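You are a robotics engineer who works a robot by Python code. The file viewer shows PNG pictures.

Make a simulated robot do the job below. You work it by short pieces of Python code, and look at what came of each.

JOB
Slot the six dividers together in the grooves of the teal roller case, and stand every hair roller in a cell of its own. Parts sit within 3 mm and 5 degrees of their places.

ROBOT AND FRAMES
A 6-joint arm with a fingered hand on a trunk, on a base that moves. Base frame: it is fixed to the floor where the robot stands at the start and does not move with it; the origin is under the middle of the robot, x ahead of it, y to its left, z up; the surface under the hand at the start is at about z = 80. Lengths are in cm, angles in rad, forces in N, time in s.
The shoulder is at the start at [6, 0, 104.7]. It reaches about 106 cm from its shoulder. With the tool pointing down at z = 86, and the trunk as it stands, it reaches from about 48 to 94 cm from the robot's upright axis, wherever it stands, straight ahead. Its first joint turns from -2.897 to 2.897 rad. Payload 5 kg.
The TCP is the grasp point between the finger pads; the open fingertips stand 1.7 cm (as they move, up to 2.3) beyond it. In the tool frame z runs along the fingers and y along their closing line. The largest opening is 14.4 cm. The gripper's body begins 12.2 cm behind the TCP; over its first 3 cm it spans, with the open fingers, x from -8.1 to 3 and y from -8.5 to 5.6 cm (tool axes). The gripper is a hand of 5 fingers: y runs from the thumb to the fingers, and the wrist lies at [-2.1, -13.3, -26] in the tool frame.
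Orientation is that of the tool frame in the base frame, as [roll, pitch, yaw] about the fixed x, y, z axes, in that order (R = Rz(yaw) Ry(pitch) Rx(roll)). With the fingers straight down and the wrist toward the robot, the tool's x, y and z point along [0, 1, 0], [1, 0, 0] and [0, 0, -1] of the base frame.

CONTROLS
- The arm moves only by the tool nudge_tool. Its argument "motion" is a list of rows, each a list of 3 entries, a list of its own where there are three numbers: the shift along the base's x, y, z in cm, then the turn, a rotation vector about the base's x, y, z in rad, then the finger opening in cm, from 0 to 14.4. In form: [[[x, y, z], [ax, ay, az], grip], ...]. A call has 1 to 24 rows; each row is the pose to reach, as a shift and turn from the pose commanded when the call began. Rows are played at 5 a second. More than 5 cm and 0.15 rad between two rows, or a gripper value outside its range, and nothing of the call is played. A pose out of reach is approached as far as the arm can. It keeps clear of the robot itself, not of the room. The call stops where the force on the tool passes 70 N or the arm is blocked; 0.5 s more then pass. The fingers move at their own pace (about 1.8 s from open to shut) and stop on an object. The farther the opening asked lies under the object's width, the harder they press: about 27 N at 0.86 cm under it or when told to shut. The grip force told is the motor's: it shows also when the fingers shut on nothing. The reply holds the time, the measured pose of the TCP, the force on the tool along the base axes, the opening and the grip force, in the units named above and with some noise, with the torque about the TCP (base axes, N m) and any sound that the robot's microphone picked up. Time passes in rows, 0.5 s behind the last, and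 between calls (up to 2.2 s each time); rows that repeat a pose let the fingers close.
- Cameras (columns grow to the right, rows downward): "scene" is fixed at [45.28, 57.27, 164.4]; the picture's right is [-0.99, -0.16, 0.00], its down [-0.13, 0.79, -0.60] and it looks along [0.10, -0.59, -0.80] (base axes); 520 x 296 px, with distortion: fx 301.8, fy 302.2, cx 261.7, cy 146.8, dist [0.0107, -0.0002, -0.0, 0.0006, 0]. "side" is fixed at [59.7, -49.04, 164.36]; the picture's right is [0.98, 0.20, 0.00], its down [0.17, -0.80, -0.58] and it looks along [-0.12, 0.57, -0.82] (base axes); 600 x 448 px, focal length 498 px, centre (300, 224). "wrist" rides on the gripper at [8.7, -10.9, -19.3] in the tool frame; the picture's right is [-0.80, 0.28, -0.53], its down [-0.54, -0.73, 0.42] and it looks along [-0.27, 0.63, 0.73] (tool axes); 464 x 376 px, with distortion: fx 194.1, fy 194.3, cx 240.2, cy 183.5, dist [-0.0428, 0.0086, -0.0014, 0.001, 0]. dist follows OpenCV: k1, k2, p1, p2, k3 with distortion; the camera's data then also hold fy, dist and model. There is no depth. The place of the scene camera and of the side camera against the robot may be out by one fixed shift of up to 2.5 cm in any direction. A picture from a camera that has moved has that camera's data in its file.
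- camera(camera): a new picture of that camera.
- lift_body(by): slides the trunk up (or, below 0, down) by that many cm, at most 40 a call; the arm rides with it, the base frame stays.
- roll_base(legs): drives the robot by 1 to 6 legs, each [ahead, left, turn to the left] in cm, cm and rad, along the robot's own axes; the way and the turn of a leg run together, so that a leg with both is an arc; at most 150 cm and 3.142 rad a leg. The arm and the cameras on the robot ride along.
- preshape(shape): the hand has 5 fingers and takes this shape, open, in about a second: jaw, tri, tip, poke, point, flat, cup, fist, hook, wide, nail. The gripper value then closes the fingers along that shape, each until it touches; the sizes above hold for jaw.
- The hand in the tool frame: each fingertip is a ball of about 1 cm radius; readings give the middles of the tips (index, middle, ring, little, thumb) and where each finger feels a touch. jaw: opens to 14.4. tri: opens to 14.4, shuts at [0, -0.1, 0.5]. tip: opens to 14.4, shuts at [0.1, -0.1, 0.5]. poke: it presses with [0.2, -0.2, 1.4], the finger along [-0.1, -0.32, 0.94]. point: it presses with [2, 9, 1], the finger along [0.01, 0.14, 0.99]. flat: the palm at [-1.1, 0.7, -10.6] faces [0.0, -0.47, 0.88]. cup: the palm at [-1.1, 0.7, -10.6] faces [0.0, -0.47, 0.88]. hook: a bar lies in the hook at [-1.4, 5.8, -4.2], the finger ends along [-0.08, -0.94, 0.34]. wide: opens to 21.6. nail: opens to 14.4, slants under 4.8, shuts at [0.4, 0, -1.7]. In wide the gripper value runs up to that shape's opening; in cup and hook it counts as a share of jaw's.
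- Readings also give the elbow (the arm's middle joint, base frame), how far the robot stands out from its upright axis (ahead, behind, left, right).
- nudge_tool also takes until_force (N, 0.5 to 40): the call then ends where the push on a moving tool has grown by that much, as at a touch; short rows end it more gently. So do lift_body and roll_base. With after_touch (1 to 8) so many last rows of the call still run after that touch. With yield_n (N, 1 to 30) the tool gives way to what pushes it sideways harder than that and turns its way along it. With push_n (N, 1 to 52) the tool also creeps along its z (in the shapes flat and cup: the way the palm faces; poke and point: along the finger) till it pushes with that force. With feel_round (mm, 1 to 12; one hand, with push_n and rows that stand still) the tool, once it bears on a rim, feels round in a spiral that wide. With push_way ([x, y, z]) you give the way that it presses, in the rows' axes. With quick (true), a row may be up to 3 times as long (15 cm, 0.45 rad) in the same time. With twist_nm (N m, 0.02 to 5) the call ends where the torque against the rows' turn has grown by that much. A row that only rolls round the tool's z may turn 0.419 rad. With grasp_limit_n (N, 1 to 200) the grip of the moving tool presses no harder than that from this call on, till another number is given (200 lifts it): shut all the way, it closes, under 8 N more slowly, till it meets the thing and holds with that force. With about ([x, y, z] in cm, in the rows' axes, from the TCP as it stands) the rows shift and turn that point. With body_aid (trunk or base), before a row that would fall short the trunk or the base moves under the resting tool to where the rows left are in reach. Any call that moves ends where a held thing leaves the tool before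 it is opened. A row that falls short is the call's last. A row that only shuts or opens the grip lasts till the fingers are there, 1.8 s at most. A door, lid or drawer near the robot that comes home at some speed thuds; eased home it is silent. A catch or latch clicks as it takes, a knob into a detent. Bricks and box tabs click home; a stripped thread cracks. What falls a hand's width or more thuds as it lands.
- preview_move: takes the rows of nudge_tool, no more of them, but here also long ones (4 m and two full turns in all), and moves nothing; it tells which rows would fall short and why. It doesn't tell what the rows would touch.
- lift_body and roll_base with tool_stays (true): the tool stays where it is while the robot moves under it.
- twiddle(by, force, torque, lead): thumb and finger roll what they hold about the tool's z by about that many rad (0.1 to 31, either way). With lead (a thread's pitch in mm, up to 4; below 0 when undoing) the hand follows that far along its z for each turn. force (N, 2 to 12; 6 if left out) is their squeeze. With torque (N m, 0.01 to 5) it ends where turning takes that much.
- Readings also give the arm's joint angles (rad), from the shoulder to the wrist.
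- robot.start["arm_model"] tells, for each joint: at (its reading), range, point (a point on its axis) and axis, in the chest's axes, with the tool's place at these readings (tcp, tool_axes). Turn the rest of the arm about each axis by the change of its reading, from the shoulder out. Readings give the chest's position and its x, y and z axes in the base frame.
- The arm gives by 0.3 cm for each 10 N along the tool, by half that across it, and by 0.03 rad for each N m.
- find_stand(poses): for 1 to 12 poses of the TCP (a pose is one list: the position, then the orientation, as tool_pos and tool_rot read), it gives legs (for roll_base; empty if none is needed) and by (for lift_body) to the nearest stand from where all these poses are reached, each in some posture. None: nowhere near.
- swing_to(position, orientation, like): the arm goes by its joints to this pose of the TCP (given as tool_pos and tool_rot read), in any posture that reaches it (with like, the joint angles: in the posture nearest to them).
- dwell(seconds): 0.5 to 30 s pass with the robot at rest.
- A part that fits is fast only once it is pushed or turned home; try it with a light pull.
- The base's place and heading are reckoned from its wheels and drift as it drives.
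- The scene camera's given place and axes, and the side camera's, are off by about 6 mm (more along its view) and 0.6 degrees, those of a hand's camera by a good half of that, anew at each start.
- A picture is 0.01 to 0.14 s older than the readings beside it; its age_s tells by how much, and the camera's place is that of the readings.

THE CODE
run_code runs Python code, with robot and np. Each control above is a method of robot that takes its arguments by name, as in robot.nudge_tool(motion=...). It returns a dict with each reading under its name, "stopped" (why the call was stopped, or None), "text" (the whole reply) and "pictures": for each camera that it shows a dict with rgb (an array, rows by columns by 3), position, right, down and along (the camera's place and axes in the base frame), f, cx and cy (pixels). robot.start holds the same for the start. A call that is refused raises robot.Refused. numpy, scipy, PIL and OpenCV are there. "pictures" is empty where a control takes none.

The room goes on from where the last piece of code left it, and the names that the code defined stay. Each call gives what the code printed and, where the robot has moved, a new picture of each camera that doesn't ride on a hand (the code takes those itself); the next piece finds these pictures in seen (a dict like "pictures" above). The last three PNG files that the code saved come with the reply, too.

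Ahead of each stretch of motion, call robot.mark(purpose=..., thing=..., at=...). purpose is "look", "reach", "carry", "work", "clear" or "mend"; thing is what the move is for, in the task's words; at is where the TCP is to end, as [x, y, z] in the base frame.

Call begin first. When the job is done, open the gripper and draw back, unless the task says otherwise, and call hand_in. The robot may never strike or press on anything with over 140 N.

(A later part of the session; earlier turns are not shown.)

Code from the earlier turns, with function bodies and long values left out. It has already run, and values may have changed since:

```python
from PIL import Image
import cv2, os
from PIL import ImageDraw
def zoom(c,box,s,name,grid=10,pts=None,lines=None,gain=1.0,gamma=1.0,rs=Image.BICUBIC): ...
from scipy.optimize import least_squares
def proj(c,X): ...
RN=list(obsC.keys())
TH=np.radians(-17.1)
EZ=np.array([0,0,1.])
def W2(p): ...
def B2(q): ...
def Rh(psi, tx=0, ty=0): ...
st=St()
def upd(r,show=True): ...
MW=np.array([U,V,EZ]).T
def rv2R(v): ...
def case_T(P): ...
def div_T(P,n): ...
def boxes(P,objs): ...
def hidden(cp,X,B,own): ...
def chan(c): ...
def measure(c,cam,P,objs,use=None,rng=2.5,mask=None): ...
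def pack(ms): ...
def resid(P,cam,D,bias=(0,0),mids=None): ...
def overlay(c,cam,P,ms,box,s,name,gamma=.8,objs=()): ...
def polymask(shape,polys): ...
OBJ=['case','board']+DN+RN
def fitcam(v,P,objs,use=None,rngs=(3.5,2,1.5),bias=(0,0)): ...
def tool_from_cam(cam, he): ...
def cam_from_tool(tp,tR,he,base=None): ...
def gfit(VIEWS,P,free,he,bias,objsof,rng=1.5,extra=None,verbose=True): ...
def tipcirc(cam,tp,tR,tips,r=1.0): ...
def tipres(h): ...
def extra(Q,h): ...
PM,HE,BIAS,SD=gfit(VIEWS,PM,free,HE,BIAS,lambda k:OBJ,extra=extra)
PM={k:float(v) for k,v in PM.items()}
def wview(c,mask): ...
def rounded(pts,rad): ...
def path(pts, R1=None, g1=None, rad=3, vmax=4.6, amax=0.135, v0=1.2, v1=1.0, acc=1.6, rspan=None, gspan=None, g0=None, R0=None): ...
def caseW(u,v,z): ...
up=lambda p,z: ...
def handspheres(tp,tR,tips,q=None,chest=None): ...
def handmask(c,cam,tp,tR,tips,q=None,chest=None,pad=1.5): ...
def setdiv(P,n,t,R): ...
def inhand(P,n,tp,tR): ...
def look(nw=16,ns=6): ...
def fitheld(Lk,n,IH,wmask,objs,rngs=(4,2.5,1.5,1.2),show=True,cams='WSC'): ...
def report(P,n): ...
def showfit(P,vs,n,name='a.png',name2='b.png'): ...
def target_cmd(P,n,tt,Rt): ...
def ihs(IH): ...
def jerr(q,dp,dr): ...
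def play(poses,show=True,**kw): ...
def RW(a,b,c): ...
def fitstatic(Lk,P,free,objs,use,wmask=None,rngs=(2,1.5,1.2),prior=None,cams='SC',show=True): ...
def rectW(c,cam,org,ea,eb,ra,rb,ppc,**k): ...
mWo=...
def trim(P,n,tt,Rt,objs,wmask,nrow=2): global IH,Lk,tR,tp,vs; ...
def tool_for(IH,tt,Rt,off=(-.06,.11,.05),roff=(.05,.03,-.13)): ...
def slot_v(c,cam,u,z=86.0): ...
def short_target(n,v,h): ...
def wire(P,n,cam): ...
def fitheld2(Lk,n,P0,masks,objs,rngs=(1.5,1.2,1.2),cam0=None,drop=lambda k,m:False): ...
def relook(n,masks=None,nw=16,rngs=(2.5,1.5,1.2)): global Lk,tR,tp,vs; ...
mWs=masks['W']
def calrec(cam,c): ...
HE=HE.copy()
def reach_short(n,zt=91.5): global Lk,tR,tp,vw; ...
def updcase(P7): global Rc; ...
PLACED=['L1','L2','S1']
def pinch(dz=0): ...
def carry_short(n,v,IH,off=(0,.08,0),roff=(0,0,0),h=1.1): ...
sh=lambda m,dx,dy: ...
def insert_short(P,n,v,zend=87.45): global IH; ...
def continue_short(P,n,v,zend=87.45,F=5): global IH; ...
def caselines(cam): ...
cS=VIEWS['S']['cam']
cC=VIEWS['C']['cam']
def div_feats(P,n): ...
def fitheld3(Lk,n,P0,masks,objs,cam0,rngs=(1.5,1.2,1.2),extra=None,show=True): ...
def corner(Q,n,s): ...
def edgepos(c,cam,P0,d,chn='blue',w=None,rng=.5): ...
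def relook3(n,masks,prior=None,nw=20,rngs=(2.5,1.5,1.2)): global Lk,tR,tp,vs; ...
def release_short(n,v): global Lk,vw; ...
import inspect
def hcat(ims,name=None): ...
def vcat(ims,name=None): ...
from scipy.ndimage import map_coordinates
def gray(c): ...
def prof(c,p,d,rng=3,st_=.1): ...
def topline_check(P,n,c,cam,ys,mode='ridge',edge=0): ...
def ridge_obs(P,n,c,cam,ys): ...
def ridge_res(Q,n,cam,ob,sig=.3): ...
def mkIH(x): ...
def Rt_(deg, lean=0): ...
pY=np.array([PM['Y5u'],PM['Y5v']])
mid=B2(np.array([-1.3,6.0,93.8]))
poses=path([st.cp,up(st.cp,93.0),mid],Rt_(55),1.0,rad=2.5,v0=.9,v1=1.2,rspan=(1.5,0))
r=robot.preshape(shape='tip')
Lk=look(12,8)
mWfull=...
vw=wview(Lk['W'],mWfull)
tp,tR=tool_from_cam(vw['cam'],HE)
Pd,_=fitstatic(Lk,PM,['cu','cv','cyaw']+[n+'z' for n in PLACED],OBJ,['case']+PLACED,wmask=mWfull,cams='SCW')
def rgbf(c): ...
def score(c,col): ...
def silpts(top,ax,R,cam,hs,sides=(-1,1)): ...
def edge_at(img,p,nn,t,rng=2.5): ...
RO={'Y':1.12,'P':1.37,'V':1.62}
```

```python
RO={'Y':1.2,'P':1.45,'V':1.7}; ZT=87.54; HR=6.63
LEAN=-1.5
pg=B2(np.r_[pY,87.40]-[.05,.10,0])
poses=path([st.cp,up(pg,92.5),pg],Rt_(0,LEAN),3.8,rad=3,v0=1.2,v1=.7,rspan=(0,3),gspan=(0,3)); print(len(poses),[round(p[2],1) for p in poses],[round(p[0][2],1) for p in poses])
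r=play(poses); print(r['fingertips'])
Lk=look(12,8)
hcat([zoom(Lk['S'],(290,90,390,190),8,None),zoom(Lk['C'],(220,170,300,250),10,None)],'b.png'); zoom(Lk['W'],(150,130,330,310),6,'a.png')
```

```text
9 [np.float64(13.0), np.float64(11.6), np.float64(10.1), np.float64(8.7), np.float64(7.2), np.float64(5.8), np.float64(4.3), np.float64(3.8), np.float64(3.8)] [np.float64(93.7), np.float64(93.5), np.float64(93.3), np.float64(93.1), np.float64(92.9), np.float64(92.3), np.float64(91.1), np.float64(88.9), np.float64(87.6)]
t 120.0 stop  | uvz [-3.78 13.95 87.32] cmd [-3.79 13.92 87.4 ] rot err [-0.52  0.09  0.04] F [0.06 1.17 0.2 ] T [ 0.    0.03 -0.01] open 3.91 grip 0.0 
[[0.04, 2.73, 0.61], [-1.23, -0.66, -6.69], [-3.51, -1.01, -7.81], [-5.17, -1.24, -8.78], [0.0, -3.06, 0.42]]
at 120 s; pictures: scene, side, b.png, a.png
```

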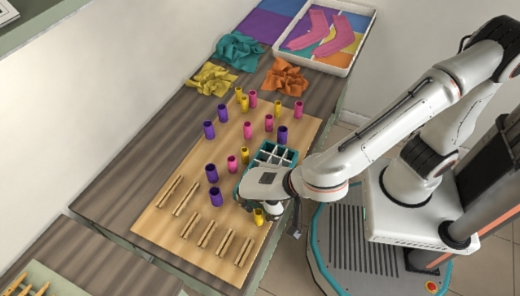

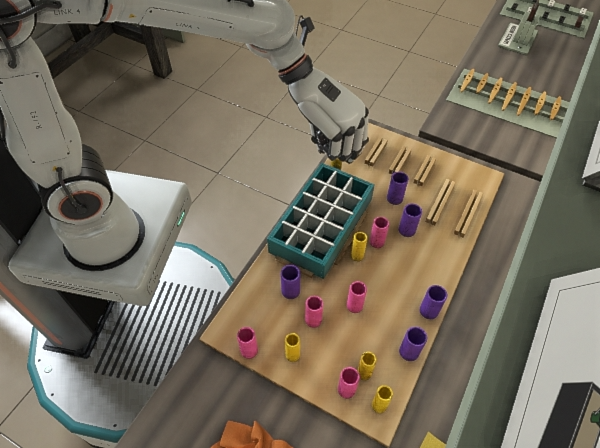

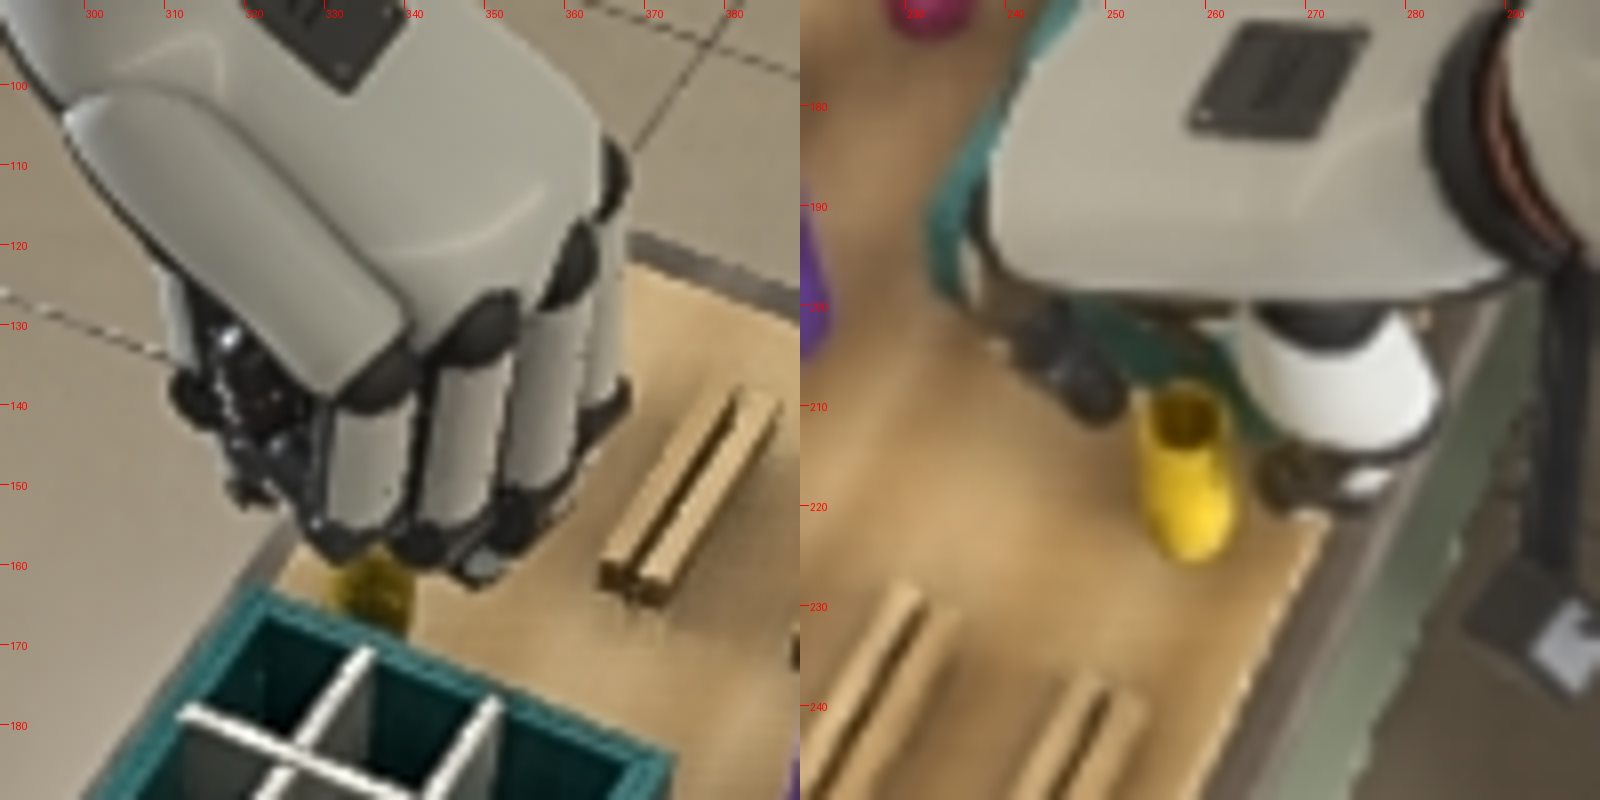

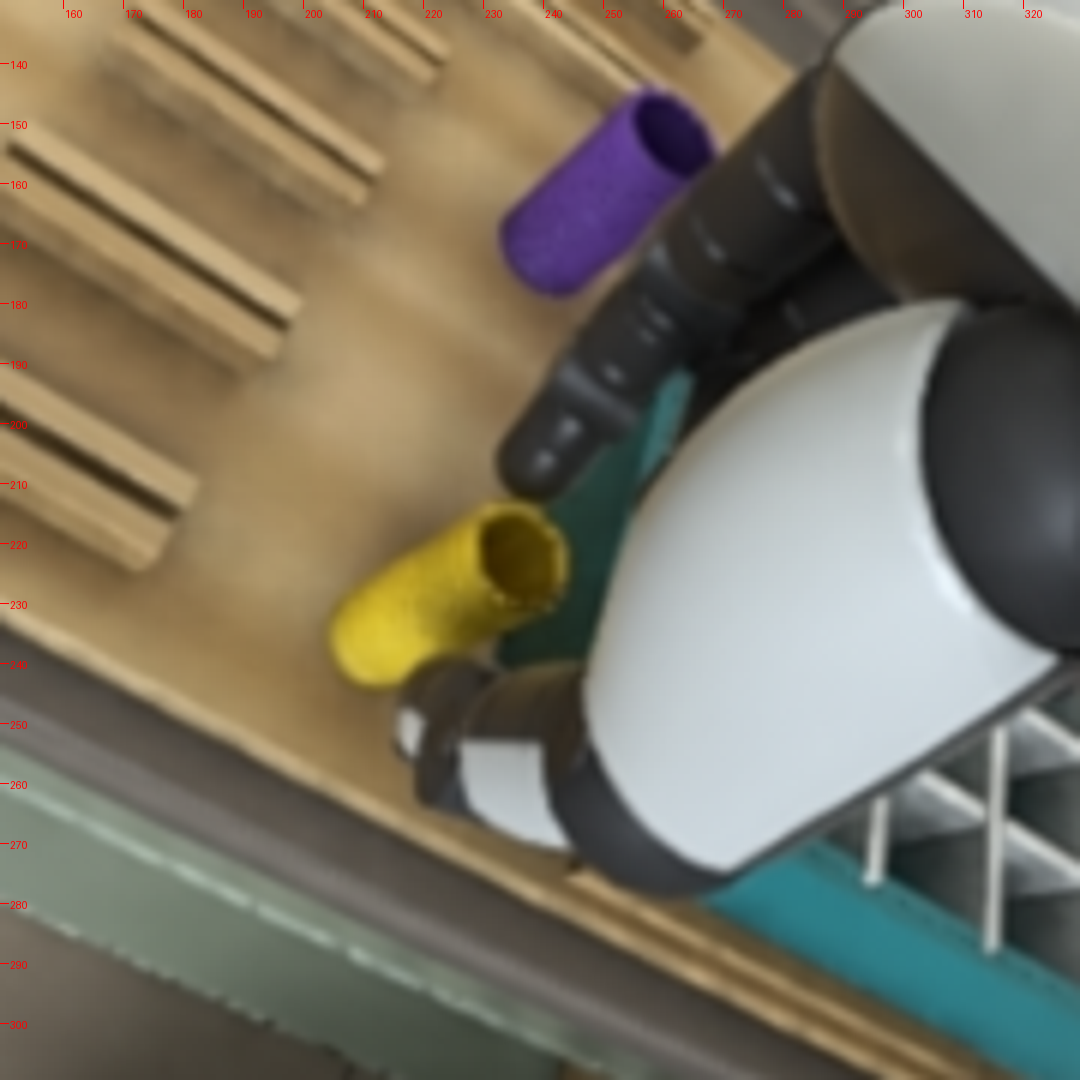

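```python
from scipy.ndimage import gaussian_filter1d
RI={'Y':.945,'P':1.2,'V':1.45}
def lum(c):
    if 'lum' not in c: c['lum']=rgbf(c)@np.array([.3,.59,.11],np.float32)
    return c['lum']
def axof(a,b): v=np.array([a,b,1.]); return v/np.linalg.norm(v)
def rfeat(top,ax,col,cam,spec):
    # spec: (kind,param,side) -> image point and outward normal
    e1=np.cross([0,1,0],ax); e1/=np.linalg.norm(e1); e2=np.cross(ax,e1); kind,q,s=spec
    if kind=='sil':
        return silpts(top,ax,RO[col],cam,[q],(s,))[0][2:5]
    R,h={'in':(RI[col],0),'bot':(RO[col],HR),'top':(RO[col],0)}[kind]
    X=lambda th,R:top-ax*h+R*(np.cos(th)*e1+np.sin(th)*e2)
    p=proj(cam,X(q,R)); t=proj(cam,X(q+.02,R))-p; t/=np.linalg.norm(t); nn=np.array([-t[1],t[0]])
    if (proj(cam,X(q,R+.05))-p)@nn<0: nn=-nn
    return p,nn,t
def rmeas(c,cam,top,ax,col,mask,rng,hmax=6.2,bottom=True):
    d=cam['p']-top; th0=np.arctan2(d[1],d[0]); ms=[]
    specs=[('in',th,0) for th in np.arange(16)*np.pi/8]+[('sil',h,s) for h in np.arange(.6,hmax,.55) for s in(-1,1)]+([('bot',th0+x,0) for x in np.linspace(-1.2,1.2,9)] if bottom else [])
    for sp in specs:
        p,nn,t=rfeat(top,ax,col,cam,sp)
        if mask is not None and any(mask[int(round(np.clip(x[1],0,mask.shape[0]-1))),int(round(np.clip(x[0],0,mask.shape[1]-1)))] for x in(p,p+nn*1.2,p-nn*1.2)): continue
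        if sp[0]=='in': s,g=edge_at(-lum(c),p,nn,t,min(rng,2)); ok=g>4
        else: s,g=edge_at(score(c,col),p,nn,t,rng); ok=g>6
        if ok and abs(s)<rng-.05: ms.append((sp,p+s*nn,nn,g))
    return ms
def rres(top,ax,col,cam,ms,bi,bo): return np.array([((pt-rfeat(top,ax,col,cam,sp)[0])@nn-(bi if sp[0]=='in' else bo))/(.25 if sp[0]=='in' else .3) for sp,pt,nn,g in ms])
def rfit(views,col,x0,sig,rngs=(3,1.8,1.5),**kw):
    # x=(top u,v,z, tilt a,b); views: list of (c,cam,mask)
    x=np.r_[x0,np.zeros(2*len(views))]
    for rng in rngs:
        M=[rmeas(c,cam,x[:3],axof(*x[3:5]),col,m,rng,**kw) for c,cam,m in views]
        f=lambda x:np.concatenate([rres(x[:3],axof(*x[3:5]),col,v[1],ms,x[5+2*i],x[6+2*i]) for i,(v,ms) in enumerate(zip(views,M))]+[(x[:5]-x0)/sig,x[5:]/.3])
        s=least_squares(f,x,loss='cauchy',f_scale=2); x=s.x
    return x,M,np.sqrt(np.diag(np.linalg.pinv(s.jac.T@s.jac)))
def rlines(x,col,cam):
    top,ax=x[:3],axof(*x[3:5]); th=np.linspace(0,2*np.pi,30)
    return [[rfeat(top,ax,col,cam,(k,t,0))[0] for t in th] for k in('in','top','bot')]+[[rfeat(top,ax,col,cam,('sil',h,s))[0] for h in(0,HR)] for s in(-1,1)]
mWt=polymask(mWs.shape,[[(464,376),(464,190),(310,120),(283,135),(245,180),(229,203),(232,213),(243,214),(252,215),(245,238),(222,237),(212,246),(214,262),(245,285),(330,250),(360,310),(440,376)]])
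vw=wview(Lk['W'],mWt|mWo); fitcam(vw,PM,OBJ,use=[o for o in OBJ if o!='Y5'],bias=BIAS[2]); tp,tR=tool_from_cam(vw['cam'],HE); print(tp,len(vw['ms']),W2(st.p))
x,M,sd=rfit([(Lk['W'],vw['cam'],mWt)],'Y',np.r_[pY,ZT,0,0],np.array([.3,.3,.03,.003,.003])); print(x,sd[:5],'in tool',tR.T@(x[:3]-tp))
zoom(Lk['W'],(190,190,270,265),12,'a.png',lines=rlines(x,'Y',vw['cam']),pts=[m[1] for m in M[0]])
def rect_tool(c,cam,tp,tR,x=0,yr=(-9,9),zr=(-8,4),s=50):
    ys=np.arange(yr[0],yr[1],1/s); zs=np.arange(zr[0],zr[1],1/s); Y,Z=np.meshgrid(ys,zs)
    X=tp+np.stack([np.full_like(Y,x),Y,Z],-1).reshape(-1,3)@tR.T; uv=proj(cam,X).reshape(Y.shape+(2,)).astype(np.float32)
    a=cv2.remap(rgbf(c).astype(np.float32),uv[...,0],uv[...,1],cv2.INTER_CUBIC); im=Image.fromarray(np.clip(255*np.clip(a/255,0,1)**.7,0,255).astype(np.uint8)); d=ImageDraw.Draw(im)
    for y in range(int(yr[0]),int(yr[1])+1):
        for z in range(int(zr[0]),int(zr[1])+1):
            px,pz=(y-yr[0])*s,(z-zr[0])*s; d.ellipse([px-1.5,pz-1.5,px+1.5,pz+1.5],fill=(255,0,0))
        d.text(((y-yr[0])*s+2,2),str(y),fill=(255,0,0))
    for z in range(int(zr[0]),int(zr[1])+1): d.text((2,(z-zr[0])*s),str(z),fill=(255,0,0))
    return im
vcat([rect_tool(Lk['C'],cC,tp,tR,yr=(-10,10)),rect_tool(Lk['W'],vw['cam'],tp,tR,yr=(-10,10))],'b.png')
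```

```text
[-3.74 14.   87.35] 49 [-3.78 13.95 87.32]
[-3.7  14.1  87.53 -0.    0.01 -0.43 -0.06] [0.02 0.02 0.03 0.   0.01] in tool [ 0.11  0.05 -0.18]
at 120 s; pictures: a.png, b.png
```

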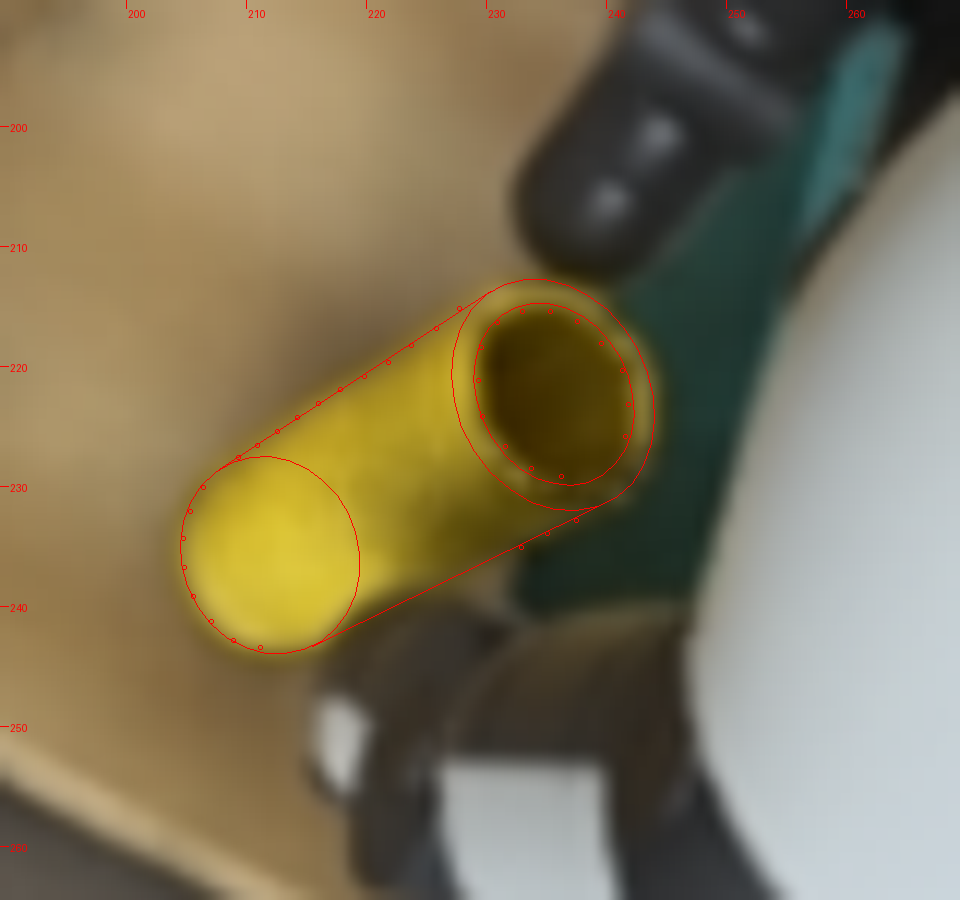

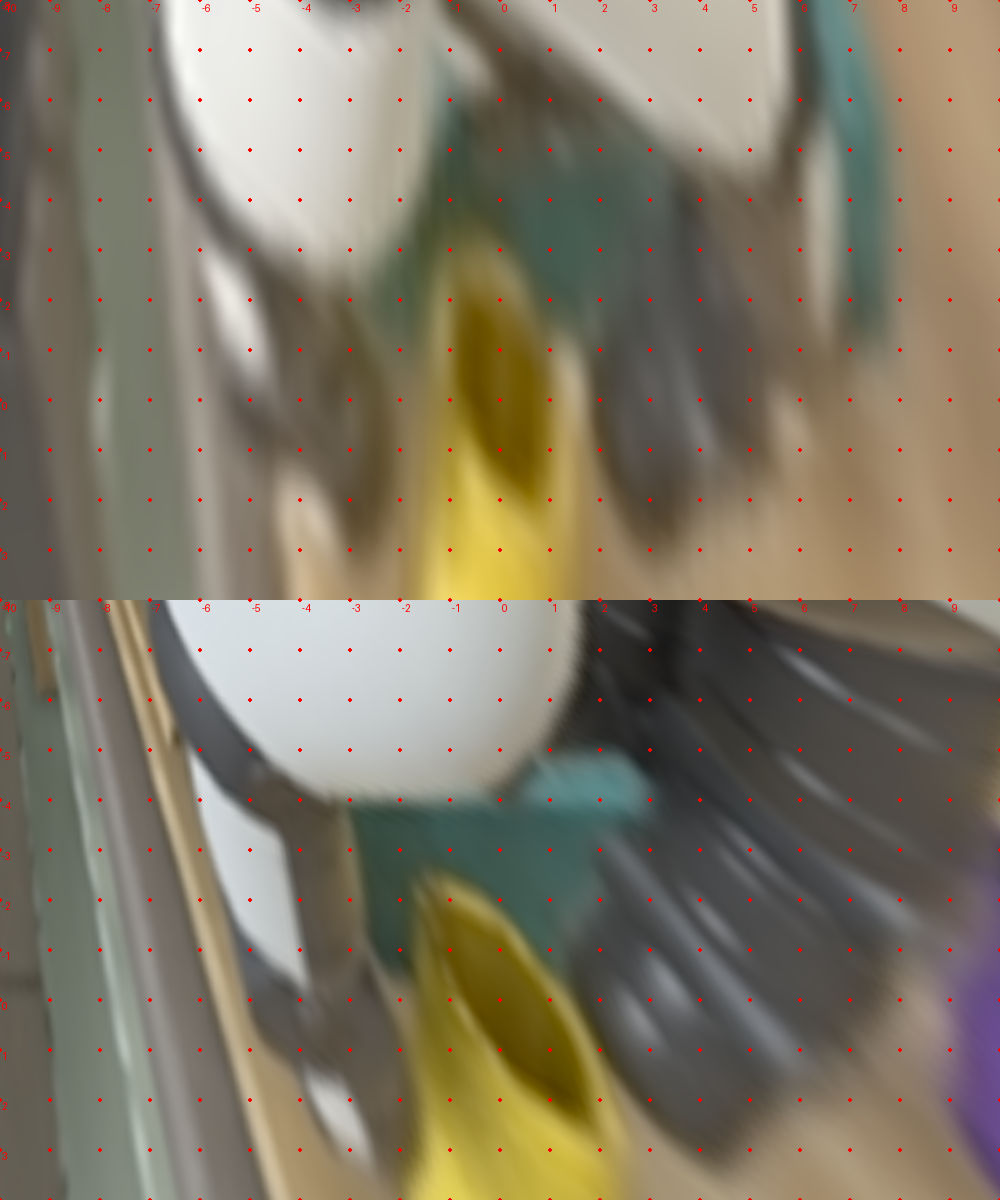

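```python
def rfit(views,col,x0,sig,rngs=(3,1.8,1.5),extra=None,**kw):
    x=np.r_[x0,np.tile([-.35,0],len(views))]; b0=x[5:].copy()
    for rng in rngs:
        M=[rmeas(c,cam,x[:3],axof(*x[3:5]),col,m,rng,**kw) for c,cam,m in views]
        def f(x):
            q=np.concatenate([rres(x[:3],axof(*x[3:5]),col,v[1],ms,x[5+2*i],x[6+2*i]) for i,(v,ms) in enumerate(zip(views,M))])
            return np.concatenate([np.sign(q)*2*np.sqrt(np.log1p((q/2)**2)),(x[:5]-x0)/sig,(x[5:]-b0)/.2]+([extra(x)] if extra else []))
        s=least_squares(f,x,x_scale='jac'); x=s.x
    return x,M,np.sqrt(np.diag(np.linalg.pinv(s.jac.T@s.jac)))
np.set_printoptions(precision=3,suppress=True)
x,M,sd=rfit([(Lk['W'],vw['cam'],mWt)],'Y',np.r_[pY,ZT,0,0],np.array([.3,.3,.03,.001,.001])); print(x,'in tool',tR.T@(x[:3]-tp))
r=play([(st.cp,st.cR,0)],grasp_limit_n=10); print(r['fingertips'],r['touch'])
Lk=look(12,6); vw=wview(Lk['W'],mWt|mWo); fitcam(vw,PM,OBJ,use=[o for o in OBJ if o!='Y5'],bias=BIAS[2]); tp,tR=tool_from_cam(vw['cam'],HE); print(tp)
zoom(Lk['W'],(190,190,270,265),12,'a.png',lines=rlines(x,'Y',vw['cam']))
```

```text
[-3.693 14.087 87.524 -0.     0.001 -0.4   -0.216] in tool [ 0.088  0.053 -0.17 ]
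t 121.5 stop  | uvz [-3.78  13.953 87.35 ] cmd [-3.793 13.924 87.4  ] rot err [-0.516  0.091  0.037] F [-0.243  0.448  0.7  ] T [0.   0.   0.01] open 1.93 grip 10.7 
[[0.16, 1.74, 0.59], [-1.21, -0.62, -7.41], [-3.49, -1.11, -8.41], [-5.1, -1.08, -9.46], [0.0, -2.27, 0.39]] [[0.06, 1.09, 0.67], None, None, None, [0.09, -1.35, 0.36]]
[-3.741 14.005 87.386]
at 121 s; pictures: scene, side, a.png
```

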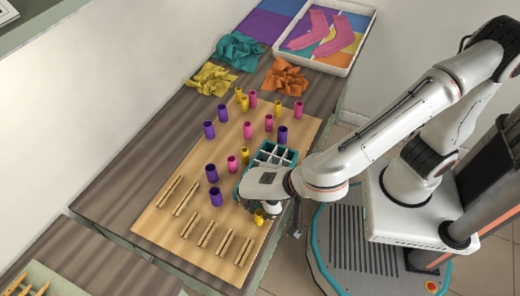

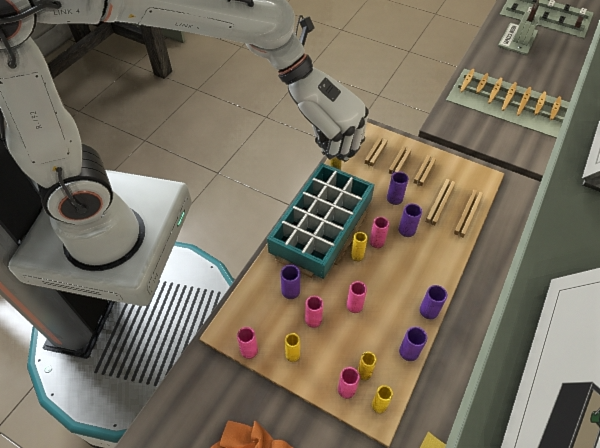

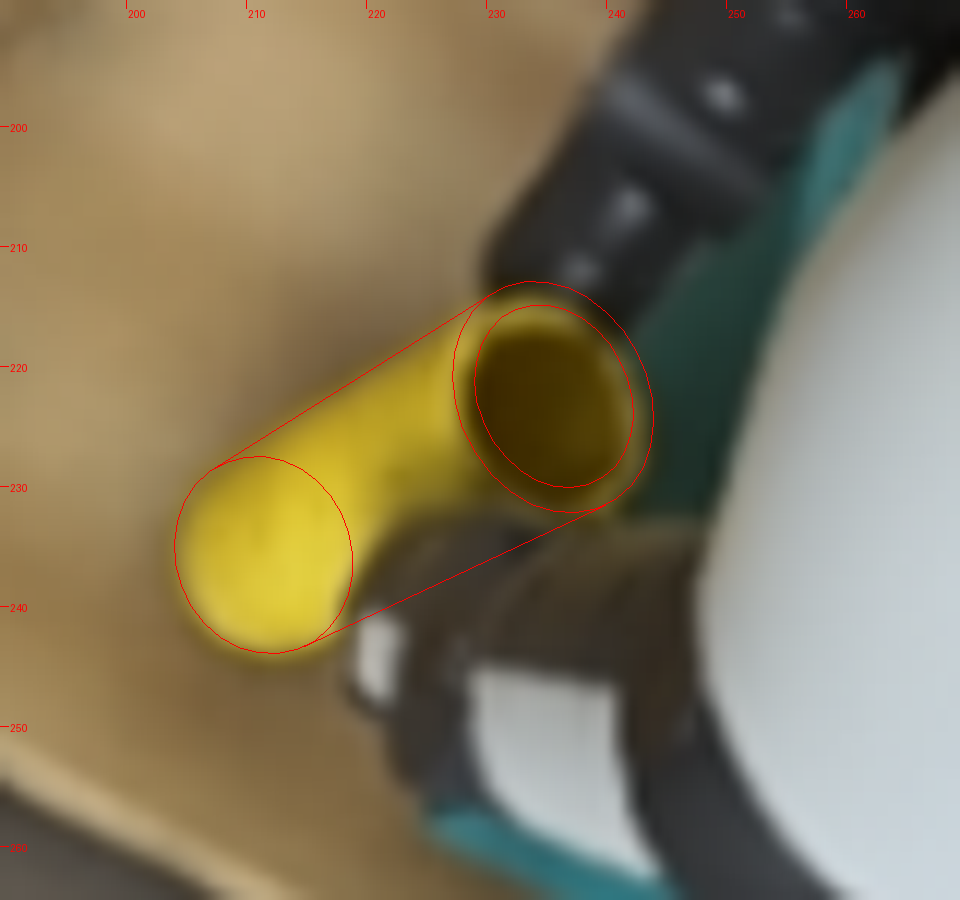

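```python
def mW_held(col):
    d={'Y':0,'P':1,'V':2}[col]; dx,dy=-.9*d,1.9*d
    th=[(216+dx,246+dy),(219+dx,235+dy),(227+dx,231+dy),(236+dx,232.5+dy),(246,232+dy)]
    return polymask(mWs.shape,[[(464,376),(464,190),(310,120),(283,135),(243,182),(229+.6*d,205-1.6*d),(229+.6*d,212-1.6*d),(236+.6*d,211-1.6*d),(246+d,215),(250,215)]+th[::-1]+[(222+dx,258+dy),(245,275+dy),(275,280),(330,250),(360,310),(440,376)]])
ROLL={}   # rollers no longer on the board
def statics(): return [o for o in OBJ if o not in ROLL]
def camfit(mask):
    global Lk,vw,tp,tR
    vw=wview(Lk['W'],mask); fitcam(vw,PM,statics(),bias=BIAS[2]); tp,tR=tool_from_cam(vw['cam'],HE)
def held_fit(col,RH,sig=(.15,.08,.04,.02,.02),more=(),**kw):
    top=tp+tR@RH[0]; ax=tR@RH[1]; x0=np.r_[top,ax[:2]/ax[2]]
    ex=lambda x:np.r_[(tR.T@(x[:3]-tp)-RH[0])/sig[:3],(tR.T@axof(*x[3:5])-RH[1])[:2]/sig[3:]]
    x,M,sd=rfit([(Lk['W'],vw['cam'],mW_held(col))]+list(more),col,x0,np.full(5,9.),extra=ex,**kw)
    return x,M,(tR.T@(x[:3]-tp),tR.T@axof(*x[3:5]))
def incase(p): ct,cR=case_T(PM); return cR.T@(np.asarray(p)-ct)
ROLL['Y5']=None; camfit(mW_held('Y')|mWo)
RH=(np.array([.09,-.14,-.14]),tR.T@EZ)
x,M,RH=held_fit('Y',RH); print(x,RH,len(M[0]),x[:3]-HR*axof(*x[3:5]))
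CU={'Y':-3.85,'P':-.5,'V':3.35}; print(PM['L1u'],PM['L2u'],incase(div_T(PM,'L1')[0]),incase(div_T(PM,'L2')[0]),[incase(div_T(Pd,n)[0]) for n in PLACED])
def upright(RH,deg):
    R=MW.T@Rt_(deg); a=R@RH[1]; k=np.cross(a,EZ); return rv2R(k/np.linalg.norm(k)*np.arcsin(np.linalg.norm(k)))@R
def hover_pose(RH,col,v,deg,h,off=(.03,.08,0)):
    R=upright(RH,deg); return B2(caseW(CU[col],v,86.0+h+HR)-R@RH[0]-off),MW@R
ph,Rv=hover_pose(RH,'Y',8.2,0,.6,off=(.03,0,0))
robot.mark(purpose='carry',thing='hair roller',at=(ph-[0,0,5]).round(1).tolist())
poses=path([st.cp,up(st.cp,94.0),up(ph,94.0),ph],Rv,0,rad=[1.0,.6],v0=.7,v1=.6,rspan=(2,.5)); print(len(poses),[W2(p[0]).round(1).tolist() for p in poses])
```

```text
[-3.937 14.152 87.505 -0.047  0.022 -0.461 -0.061] (array([ 0.144, -0.196, -0.123]), array([ 0.013, -0.019, -1.   ])) 33 [-3.628 14.006 80.883]
-2.113599029508889 1.466041335422883 [-2.28  0.04 86.  ] [ 1.3  -0.04 86.  ] [array([-2.28 ,  0.04 , 86.089]), array([ 1.3  , -0.04 , 86.109]), array([-0.   , -6.15 , 86.076]), array([-0.   ,  6.15 , 86.114]), array([ 0.   , -2.05 , 86.028]), array([ 0.   ,  2.05 , 86.061])]
5 [[-3.8, 13.9, 88.9], [-3.8, 13.9, 91.8], [-3.7, 11.5, 93.8], [-3.5, 8.9, 93.8], [-3.5, 8.1, 93.1]]
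at 121 s; pictures: none, as the robot has not moved
```

```python
poses=path([st.cp,up(st.cp,94.2),up(ph,94.2),ph],Rv,0,rad=[1.2,.8],v0=.6,v1=.5,acc=1.0,rspan=(2,.5)); print(len(poses),[W2(p[0]).round(1).tolist() for p in poses])
r=play(poses); print(r['fingertips'],r['touch'])
def hoverlook(col,RH,nw=14,**kw):
    global Lk
    Lk=look(nw,6); camfit(mW_held(col)|mWo); x,M,RH=held_fit(col,RH,**kw)
    ax=axof(*x[3:5]); print('tool',tp,'top',incase(x[:3]),'bottom',incase(x[:3]-HR*ax),'tilt',np.degrees(x[3:5]).round(1),'RH',RH[0],RH[1][:2],len(M[0]),len(vw['ms']))
    a=proj(cS,x[:3]-[0,0,4]).astype(int); b=proj(cC,x[:3]-[0,0,4]).astype(int)
    hcat([zoom(Lk['W'],(180,190,270,270),8,None,gamma=.8,lines=rlines(x,col,vw['cam']),pts=[m[1] for m in M[0]]),
          vcat([zoom(Lk['S'],(a[0]-30,a[1]-25,a[0]+30,a[1]+25),7,None,lines=rlines(x,col,cS)),zoom(Lk['C'],(b[0]-21,b[1]-17,b[0]+21,b[1]+17),10,None,lines=rlines(x,col,cC))])],'a.png')
    return x,RH
x,RH=hoverlook('Y',RH)
```

```text
7 [[-3.8, 13.9, 88.4], [-3.8, 13.9, 90.1], [-3.8, 13.9, 92.5], [-3.7, 12.0, 94.0], [-3.6, 9.8, 94.0], [-3.5, 8.4, 93.7], [-3.5, 8.1, 93.1]]
t 123.4 stop  | uvz [-3.486  8.101 93.17 ] cmd [-3.486  8.11  93.101] rot err [-0.113  0.034  0.16 ] F [0.838 0.676 0.8  ] T [-0.007 -0.012  0.01 ] open 1.88 grip 9.8 
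[[0.16, 1.74, 0.59], [-1.22, -0.33, -8.33], [-3.55, -0.55, -9.4], [-5.36, -0.68, -9.96], [0.0, -2.27, 0.39]] [[0.18, 1.13, 0.6], None, None, None, [0.13, -1.44, 0.4]]
tool [-3.497  8.187 93.17 ] top [-3.893  8.272 93.306] bottom [-4.007  8.308 86.677] tilt [ 1.  -0.3] RH [ 0.14  -0.197 -0.131] [0.004 0.002] 33 94
at 123 s; pictures: scene, side, a.png
```

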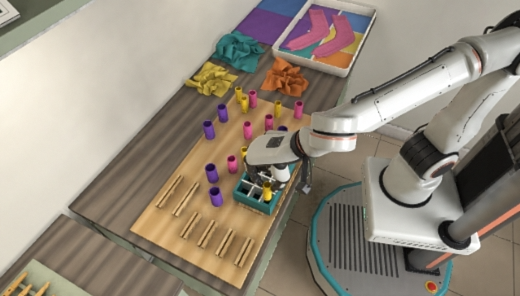

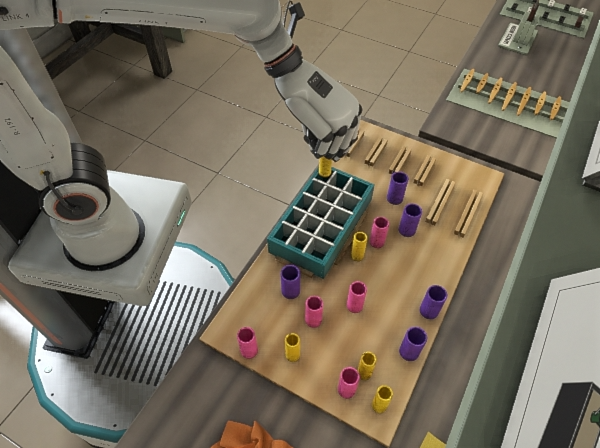

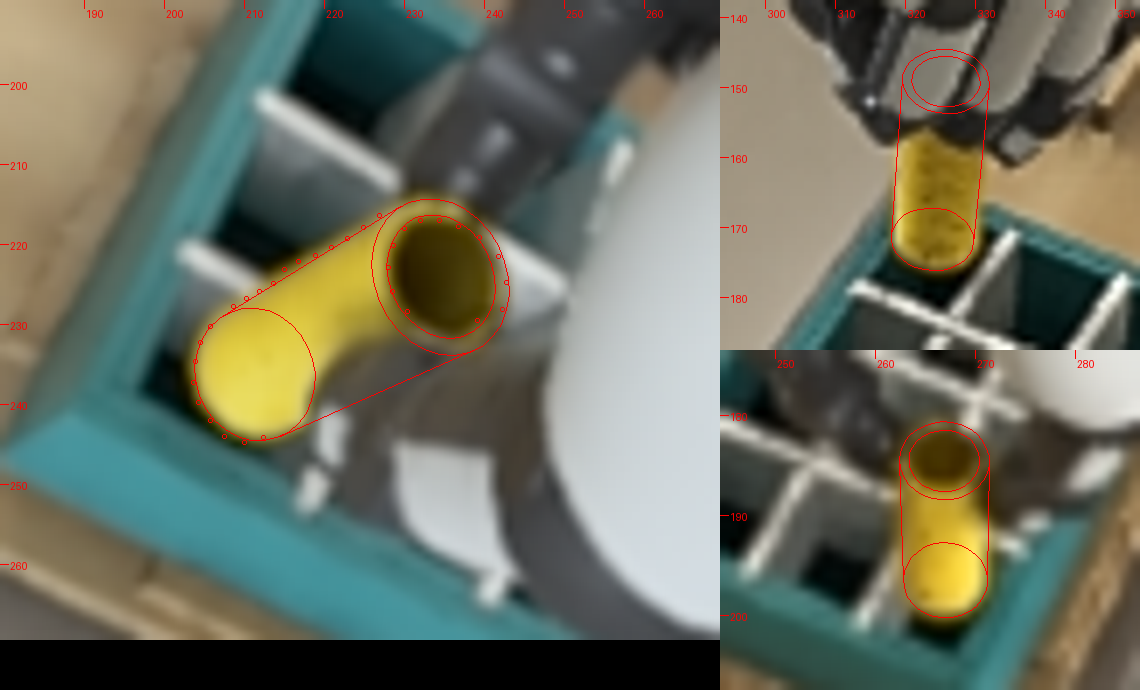

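```python
def rmeas(c,cam,top,ax,col,mask,rng,hmax=6.2,bottom=True):
    d=cam['p']-top; th0=np.arctan2(d[1],d[0]); ms=[]
    specs=[('in',th,0) for th in np.arange(16)*np.pi/8]+[('sil',h,s) for h in np.arange(.6,hmax,.55) for s in(-1,1)]+([('bot',th0+x,0) for x in np.linspace(-1.2,1.2,9)] if bottom else [])
    sc=score(c,col); at=lambda im,p:float(map_coordinates(im,[[p[1]],[p[0]]],order=1,mode='nearest')[0])
    ring=at(sc,proj(cam,top))>THR[col]*.45
    for sp in specs:
        p,nn,t=rfeat(top,ax,col,cam,sp)
        if mask is not None and any(mask[int(round(np.clip(x[1],0,mask.shape[0]-1))),int(round(np.clip(x[0],0,mask.shape[1]-1)))] for x in(p,p+nn*1.2,p-nn*1.2)): continue
        if sp[0]=='in':
            if not ring: continue
            s,g=edge_at(-lum(c),p,nn,t,min(rng,2)); ok=g>4 and at(sc,p+(s+.6)*nn)>THR[col]*.6
        else:
            s,g=edge_at(sc,p,nn,t,rng); ok=g>6 and min(at(sc,p+(s-2)*nn+k*t) for k in(-1.5,1.5))>THR[col] and at(sc,p+(s+2.5)*nn)<.7*at(sc,p+(s-2)*nn)
        if ok and abs(s)<rng-.05: ms.append((sp,p+s*nn,nn,g))
    return ms
THR={'Y':35,'P':25,'V':20}
def hoverlook(col,RH,nw=14,new=True,cams='SC',**kw):
    global Lk
    if new: Lk=look(nw,6)
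    camfit(mW_held(col)|mWo); x,M,RH=held_fit(col,RH,more=[(Lk[k],{'S':cS,'C':cC}[k],None) for k in cams],**kw)
    ax=axof(*x[3:5]); print('tool',tp,'top',incase(x[:3]),'bottom',incase(x[:3]-HR*ax),'tilt',np.degrees(x[3:5]).round(1),'RH',RH[0],RH[1][:2],[len(m) for m in M],len(vw['ms']),x[5:])
    a=proj(cS,x[:3]-[0,0,4]).astype(int); b=proj(cC,x[:3]-[0,0,4]).astype(int); pt=lambda k:[m[1] for m in M[1+cams.index(k)]] if k in cams else None
    hcat([zoom(Lk['W'],(180,190,270,270),8,None,gamma=.8,lines=rlines(x,col,vw['cam']),pts=[m[1] for m in M[0]]),
          vcat([zoom(Lk['S'],(a[0]-30,a[1]-25,a[0]+30,a[1]+25),7,None,lines=rlines(x,col,cS),pts=pt('S')),zoom(Lk['C'],(b[0]-21,b[1]-17,b[0]+21,b[1]+17),10,None,lines=rlines(x,col,cC),pts=pt('C'))])],'a.png')
    return x,RH
x,RH2=hoverlook('Y',RH,new=False,sig=(.15,.1,.06,.03,.03))
```

```text
tool [-3.497  8.187 93.17 ] top [-3.83   8.251 93.214] bottom [-3.955  8.322 86.585] tilt [ 1.1 -0.6] RH [ 0.117 -0.133 -0.041] [-0.001  0.003] [32, 22, 44] 94 [-0.358  0.108 -0.35  -0.009 -0.568 -0.057]
at 123 s; pictures: a.png
```

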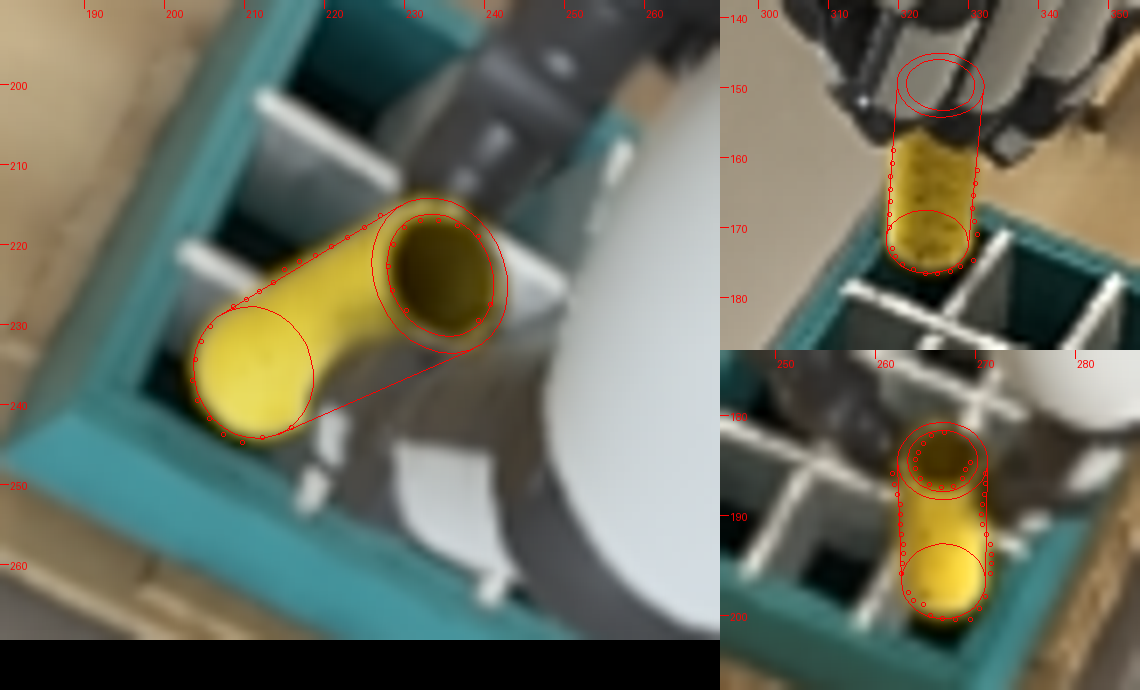

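```python
def trim_cmd(x,col,v,h,du=0,dv=0):
    ax=axof(*x[3:5]); k=np.cross(ax,EZ); dR=rv2R(k); bot=x[:3]-HR*ax
    return B2(caseW(CU[col]+du,v+dv,86+h)+dR@(W2(st.cp)-bot)),MW@dR@MW.T@st.cR
CU={'Y':-3.84,'P':-.49,'V':3.35}; RH=RH2
p1,R1=trim_cmd(x,'Y',8.2,.3,du=-.03); print(W2(p1)-W2(st.cp))
ds=[0,.3,.7,1.2,1.7,2.2,2.7,3.2,3.7,4.1,4.4,4.6,4.75,4.85]
r=play([(p1-[0,0,d],R1,0) for d in ds],until_force=3); print(r['stopped'],r['touch'])
x,RH2=hoverlook('Y',RH,hmax=2.4,bottom=False,sig=(.1,.1,.05,.02,.02))
```

```text
[-0.038 -0.053 -0.279]
t 127.1 stop stopped in row 14: the force on the tool changed by as much as was ask | uvz [-3.403  8.137 88.09 ] cmd [-3.524  8.057 88.09 ] rot err [-0.076 -0.162 -0.25 ] F [ 0.279 -0.228  2.2  ] T [-0.012  0.007  0.01 ] open 1.86 grip 10.4 
stopped in row 14: the force on the tool changed by as much as was asked; the commanded pose now lies on the row's line, as far along as the tool got [[0.09, 1.2, 0.67], None, None, None, [0.11, -1.37, 0.4]]
tool [-3.485  8.194 88.216] top [-3.813  8.264 88.262] bottom [-3.757  8.242 81.633] tilt [-0.5  0.2] RH [ 0.122 -0.129 -0.046] [ 0.006 -0.006] [15, 0, 20] 71 [-0.292  0.122 -0.35  -0.    -0.511 -0.17 ]
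at 127 s; pictures: scene, side, a.png
```

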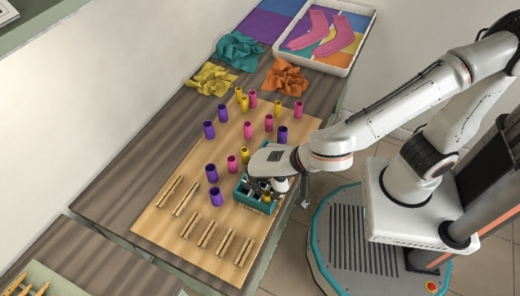

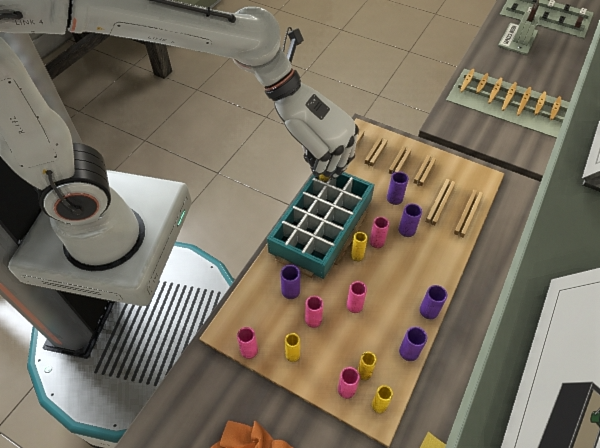

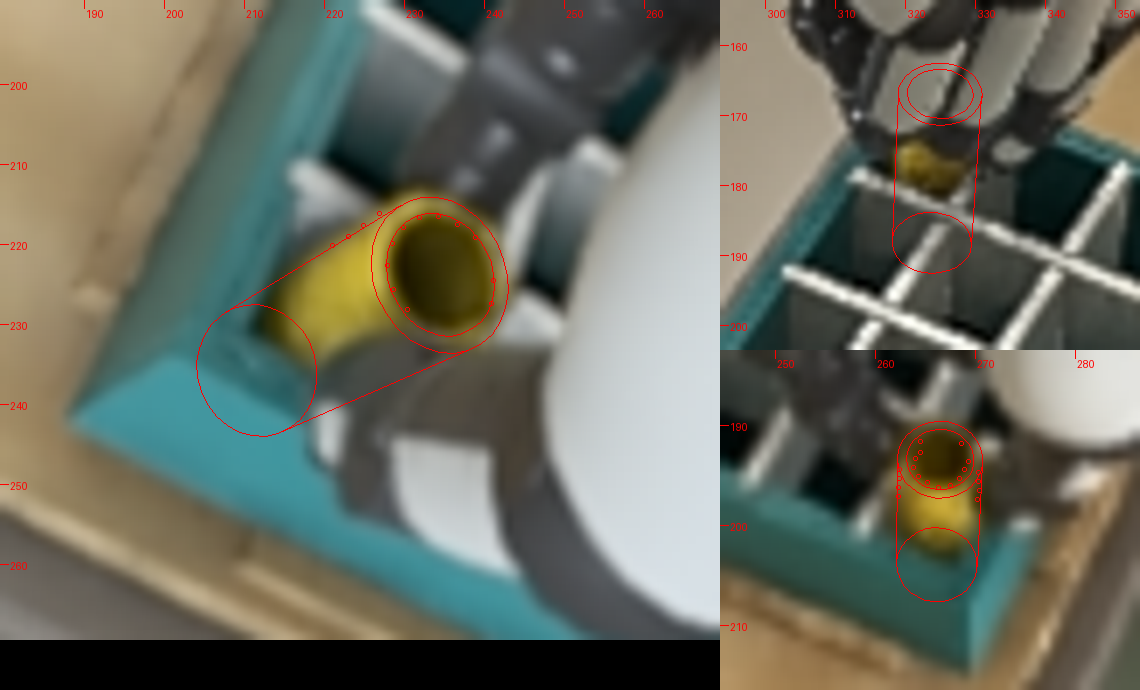

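```python
def fingers(g):
    a=np.array([[.1,g/2+.8,.6,.9],[.1,g/2+2.7,-.9,1.05],[.1,g/2+4,-3.5,1.15]]); b=np.array([[0,-g/2-1.1,.4,1.05],[0,-g/2-2.35,-1.35,1.2],[0,-g/2-3.1,-4,1.4]])
    return np.concatenate([np.linspace(f[i],f[i+1],6) for f in(a,b) for i in(0,1)])
def standing(skip=None):
    return [(np.array([PM[n+'u'],PM[n+'v']]),RO[n[0]],ZT,n) if n not in ROLL else (ROLL[n],RO[n[0]],88.25,n) for n in RN if n!=skip and (n not in ROLL or ROLL[n] is not None)]
def clearance(tcp,deg,g,skip=None):
    F=fingers(g); X=tcp+F[:,:3]@(MW.T@Rt_(deg)).T; out=[]
    for c,R,zt,n in standing(skip):
        out.append((np.min(np.hypot(np.maximum(np.linalg.norm(X[:,:2]-c,axis=1)-R,0),np.maximum(X[:,2]-zt,0))-F[:,3]),n))
    d=np.maximum(np.c_[np.abs(X[:,0]-.17)-6.0,np.abs(X[:,1]-.04)-10.85,X[:,2]-86.05],0); out.append((np.min(np.linalg.norm(d,axis=1)-F[:,3]),'case'))
    return min(out)
def grasp_tcp(n,deg): return np.array([PM[n+'u'],PM[n+'v'],87.36])+MW.T@Rt_(deg)@[-.06,.15,0]
def release(n,v):
    robot.mark(purpose='clear',thing='hair roller',at=st.cp.round(1).tolist())
    r=play([(st.cp,st.cR,2*RO[n[0]]+REL)]); ROLL[n]=caseW(CU[n[0]],v,0)[:2]; print(r.get('touch')); return r
REL=1.0
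r=release('Y5',8.2)
for n in RN:
    if n not in ROLL: print(n,(round(PM[n+'u'],1),round(PM[n+'v'],1)),[(d,round(float(clearance(grasp_tcp(n,d),d,2*RO[n[0]]+1.4,n)[0]),1)) for d in(-90,-60,-45,-30,-15,0,15,30,45,60,90)])
```

```text
t 128.6 stop  | uvz [-3.462  8.056 88.15 ] cmd [-3.524  8.057 88.09 ] rot err [-0.076 -0.162 -0.25 ] F [-0.213  0.353  0.5  ] T [ 0.019  0.006 -0.01 ] open 3.3 grip 0.1 
None
Y3 (24.6, -27.1) [(-90, 1.9), (-60, 0.2), (-45, -0.2), (-30, -0.0), (-15, -0.0), (0, -0.3), (15, -0.1), (30, 0.6), (45, 1.4), (60, 2.3), (90, 2.1)]
Y2 (20.3, -23.4) [(-90, -0.9), (-60, -0.0), (-45, -0.6), (-30, -0.5), (-15, 0.4), (0, 1.5), (15, 0.9), (30, 0.0), (45, -0.8), (60, -1.1), (90, -0.9)]
P3 (18.9, -27.3) [(-90, -0.8), (-60, 1.0), (-45, 1.8), (-30, 0.8), (-15, -0.2), (0, -0.7), (15, -0.4), (30, 0.5), (45, -0.5), (60, -1.0), (90, -0.7)]
V3 (25.5, -16.3) [(-90, 1.7), (-60, 2.9), (-45, 4.0), (-30, 5.1), (-15, 5.1), (0, 4.8), (15, 3.7), (30, 2.7), (45, 2.1), (60, 2.1), (90, 1.1)]
V2 (25.8, -7.3) [(-90, 1.1), (-60, 2.6), (-45, 3.9), (-30, 5.3), (-15, 6.3), (0, 6.6), (15, 5.8), (30, 4.7), (45, 3.6), (60, 2.6), (90, 1.7)]
P2 (13.6, -13.0) [(-90, 3.0), (-60, 4.1), (-45, 3.9), (-30, 3.3), (-15, 3.1), (0, 3.5), (15, 2.6), (30, 1.8), (45, 1.4), (60, 1.5), (90, 3.1)]
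P1 (8.4, -19.1) [(-90, 0.4), (-60, 1.6), (-45, 0.8), (-30, 0.4), (-15, 0.6), (0, 1.2), (15, 2.1), (30, 1.3), (45, 0.7), (60, 0.9), (90, 1.0)]
Y4 (8.3, -26.5) [(-90, 1.0), (-60, 2.0), (-45, 3.0), (-30, 3.4), (-15, 2.4), (0, 1.6), (15, 1.2), (30, 1.2), (45, 1.7), (60, 1.6), (90, 0.4)]
P4 (1.3, -29.3) [(-90, 4.8), (-60, 5.6), (-45, 4.8), (-30, 3.7), (-15, 2.5), (0, 1.3), (15, 0.6), (30, 0.6), (45, 1.4), (60, 2.6), (90, 4.9)]
V1 (2.0, -16.0) [(-90, 0.9), (-60, 1.3), (-45, 0.4), (-30, -0.2), (-15, 0.0), (0, 1.0), (15, 2.3), (30, 2.3), (45, 1.5), (60, 1.0), (90, 0.7)]
Y1 (9.5, -3.1) [(-90, -0.1), (-60, 1.0), (-45, 0.5), (-30, 0.2), (-15, 0.0), (0, -0.0), (15, 0.1), (30, 0.2), (45, -0.3), (60, -0.9), (90, -0.2)]
P5 (11.5, 1.7) [(-90, -0.1), (-60, 2.1), (-45, 2.1), (-30, 1.6), (-15, 1.4), (0, 1.3), (15, 1.4), (30, 0.5), (45, -0.2), (60, -0.6), (90, 0.0)]
V5 (15.7, 7.3) [(-90, 1.8), (-60, 1.2), (-45, 1.1), (-30, 1.6), (-15, 2.5), (0, 3.0), (15, 1.9), (30, 1.0), (45, 0.4), (60, 0.3), (90, 1.9)]
V4 (10.4, 13.6) [(-90, 2.7), (-60, 0.6), (-45, 0.5), (-30, 1.2), (-15, 2.3), (0, 1.9), (15, 1.2), (30, 0.8), (45, 1.1), (60, 1.7), (90, 2.8)]
at 129 s; pictures: scene, side
```

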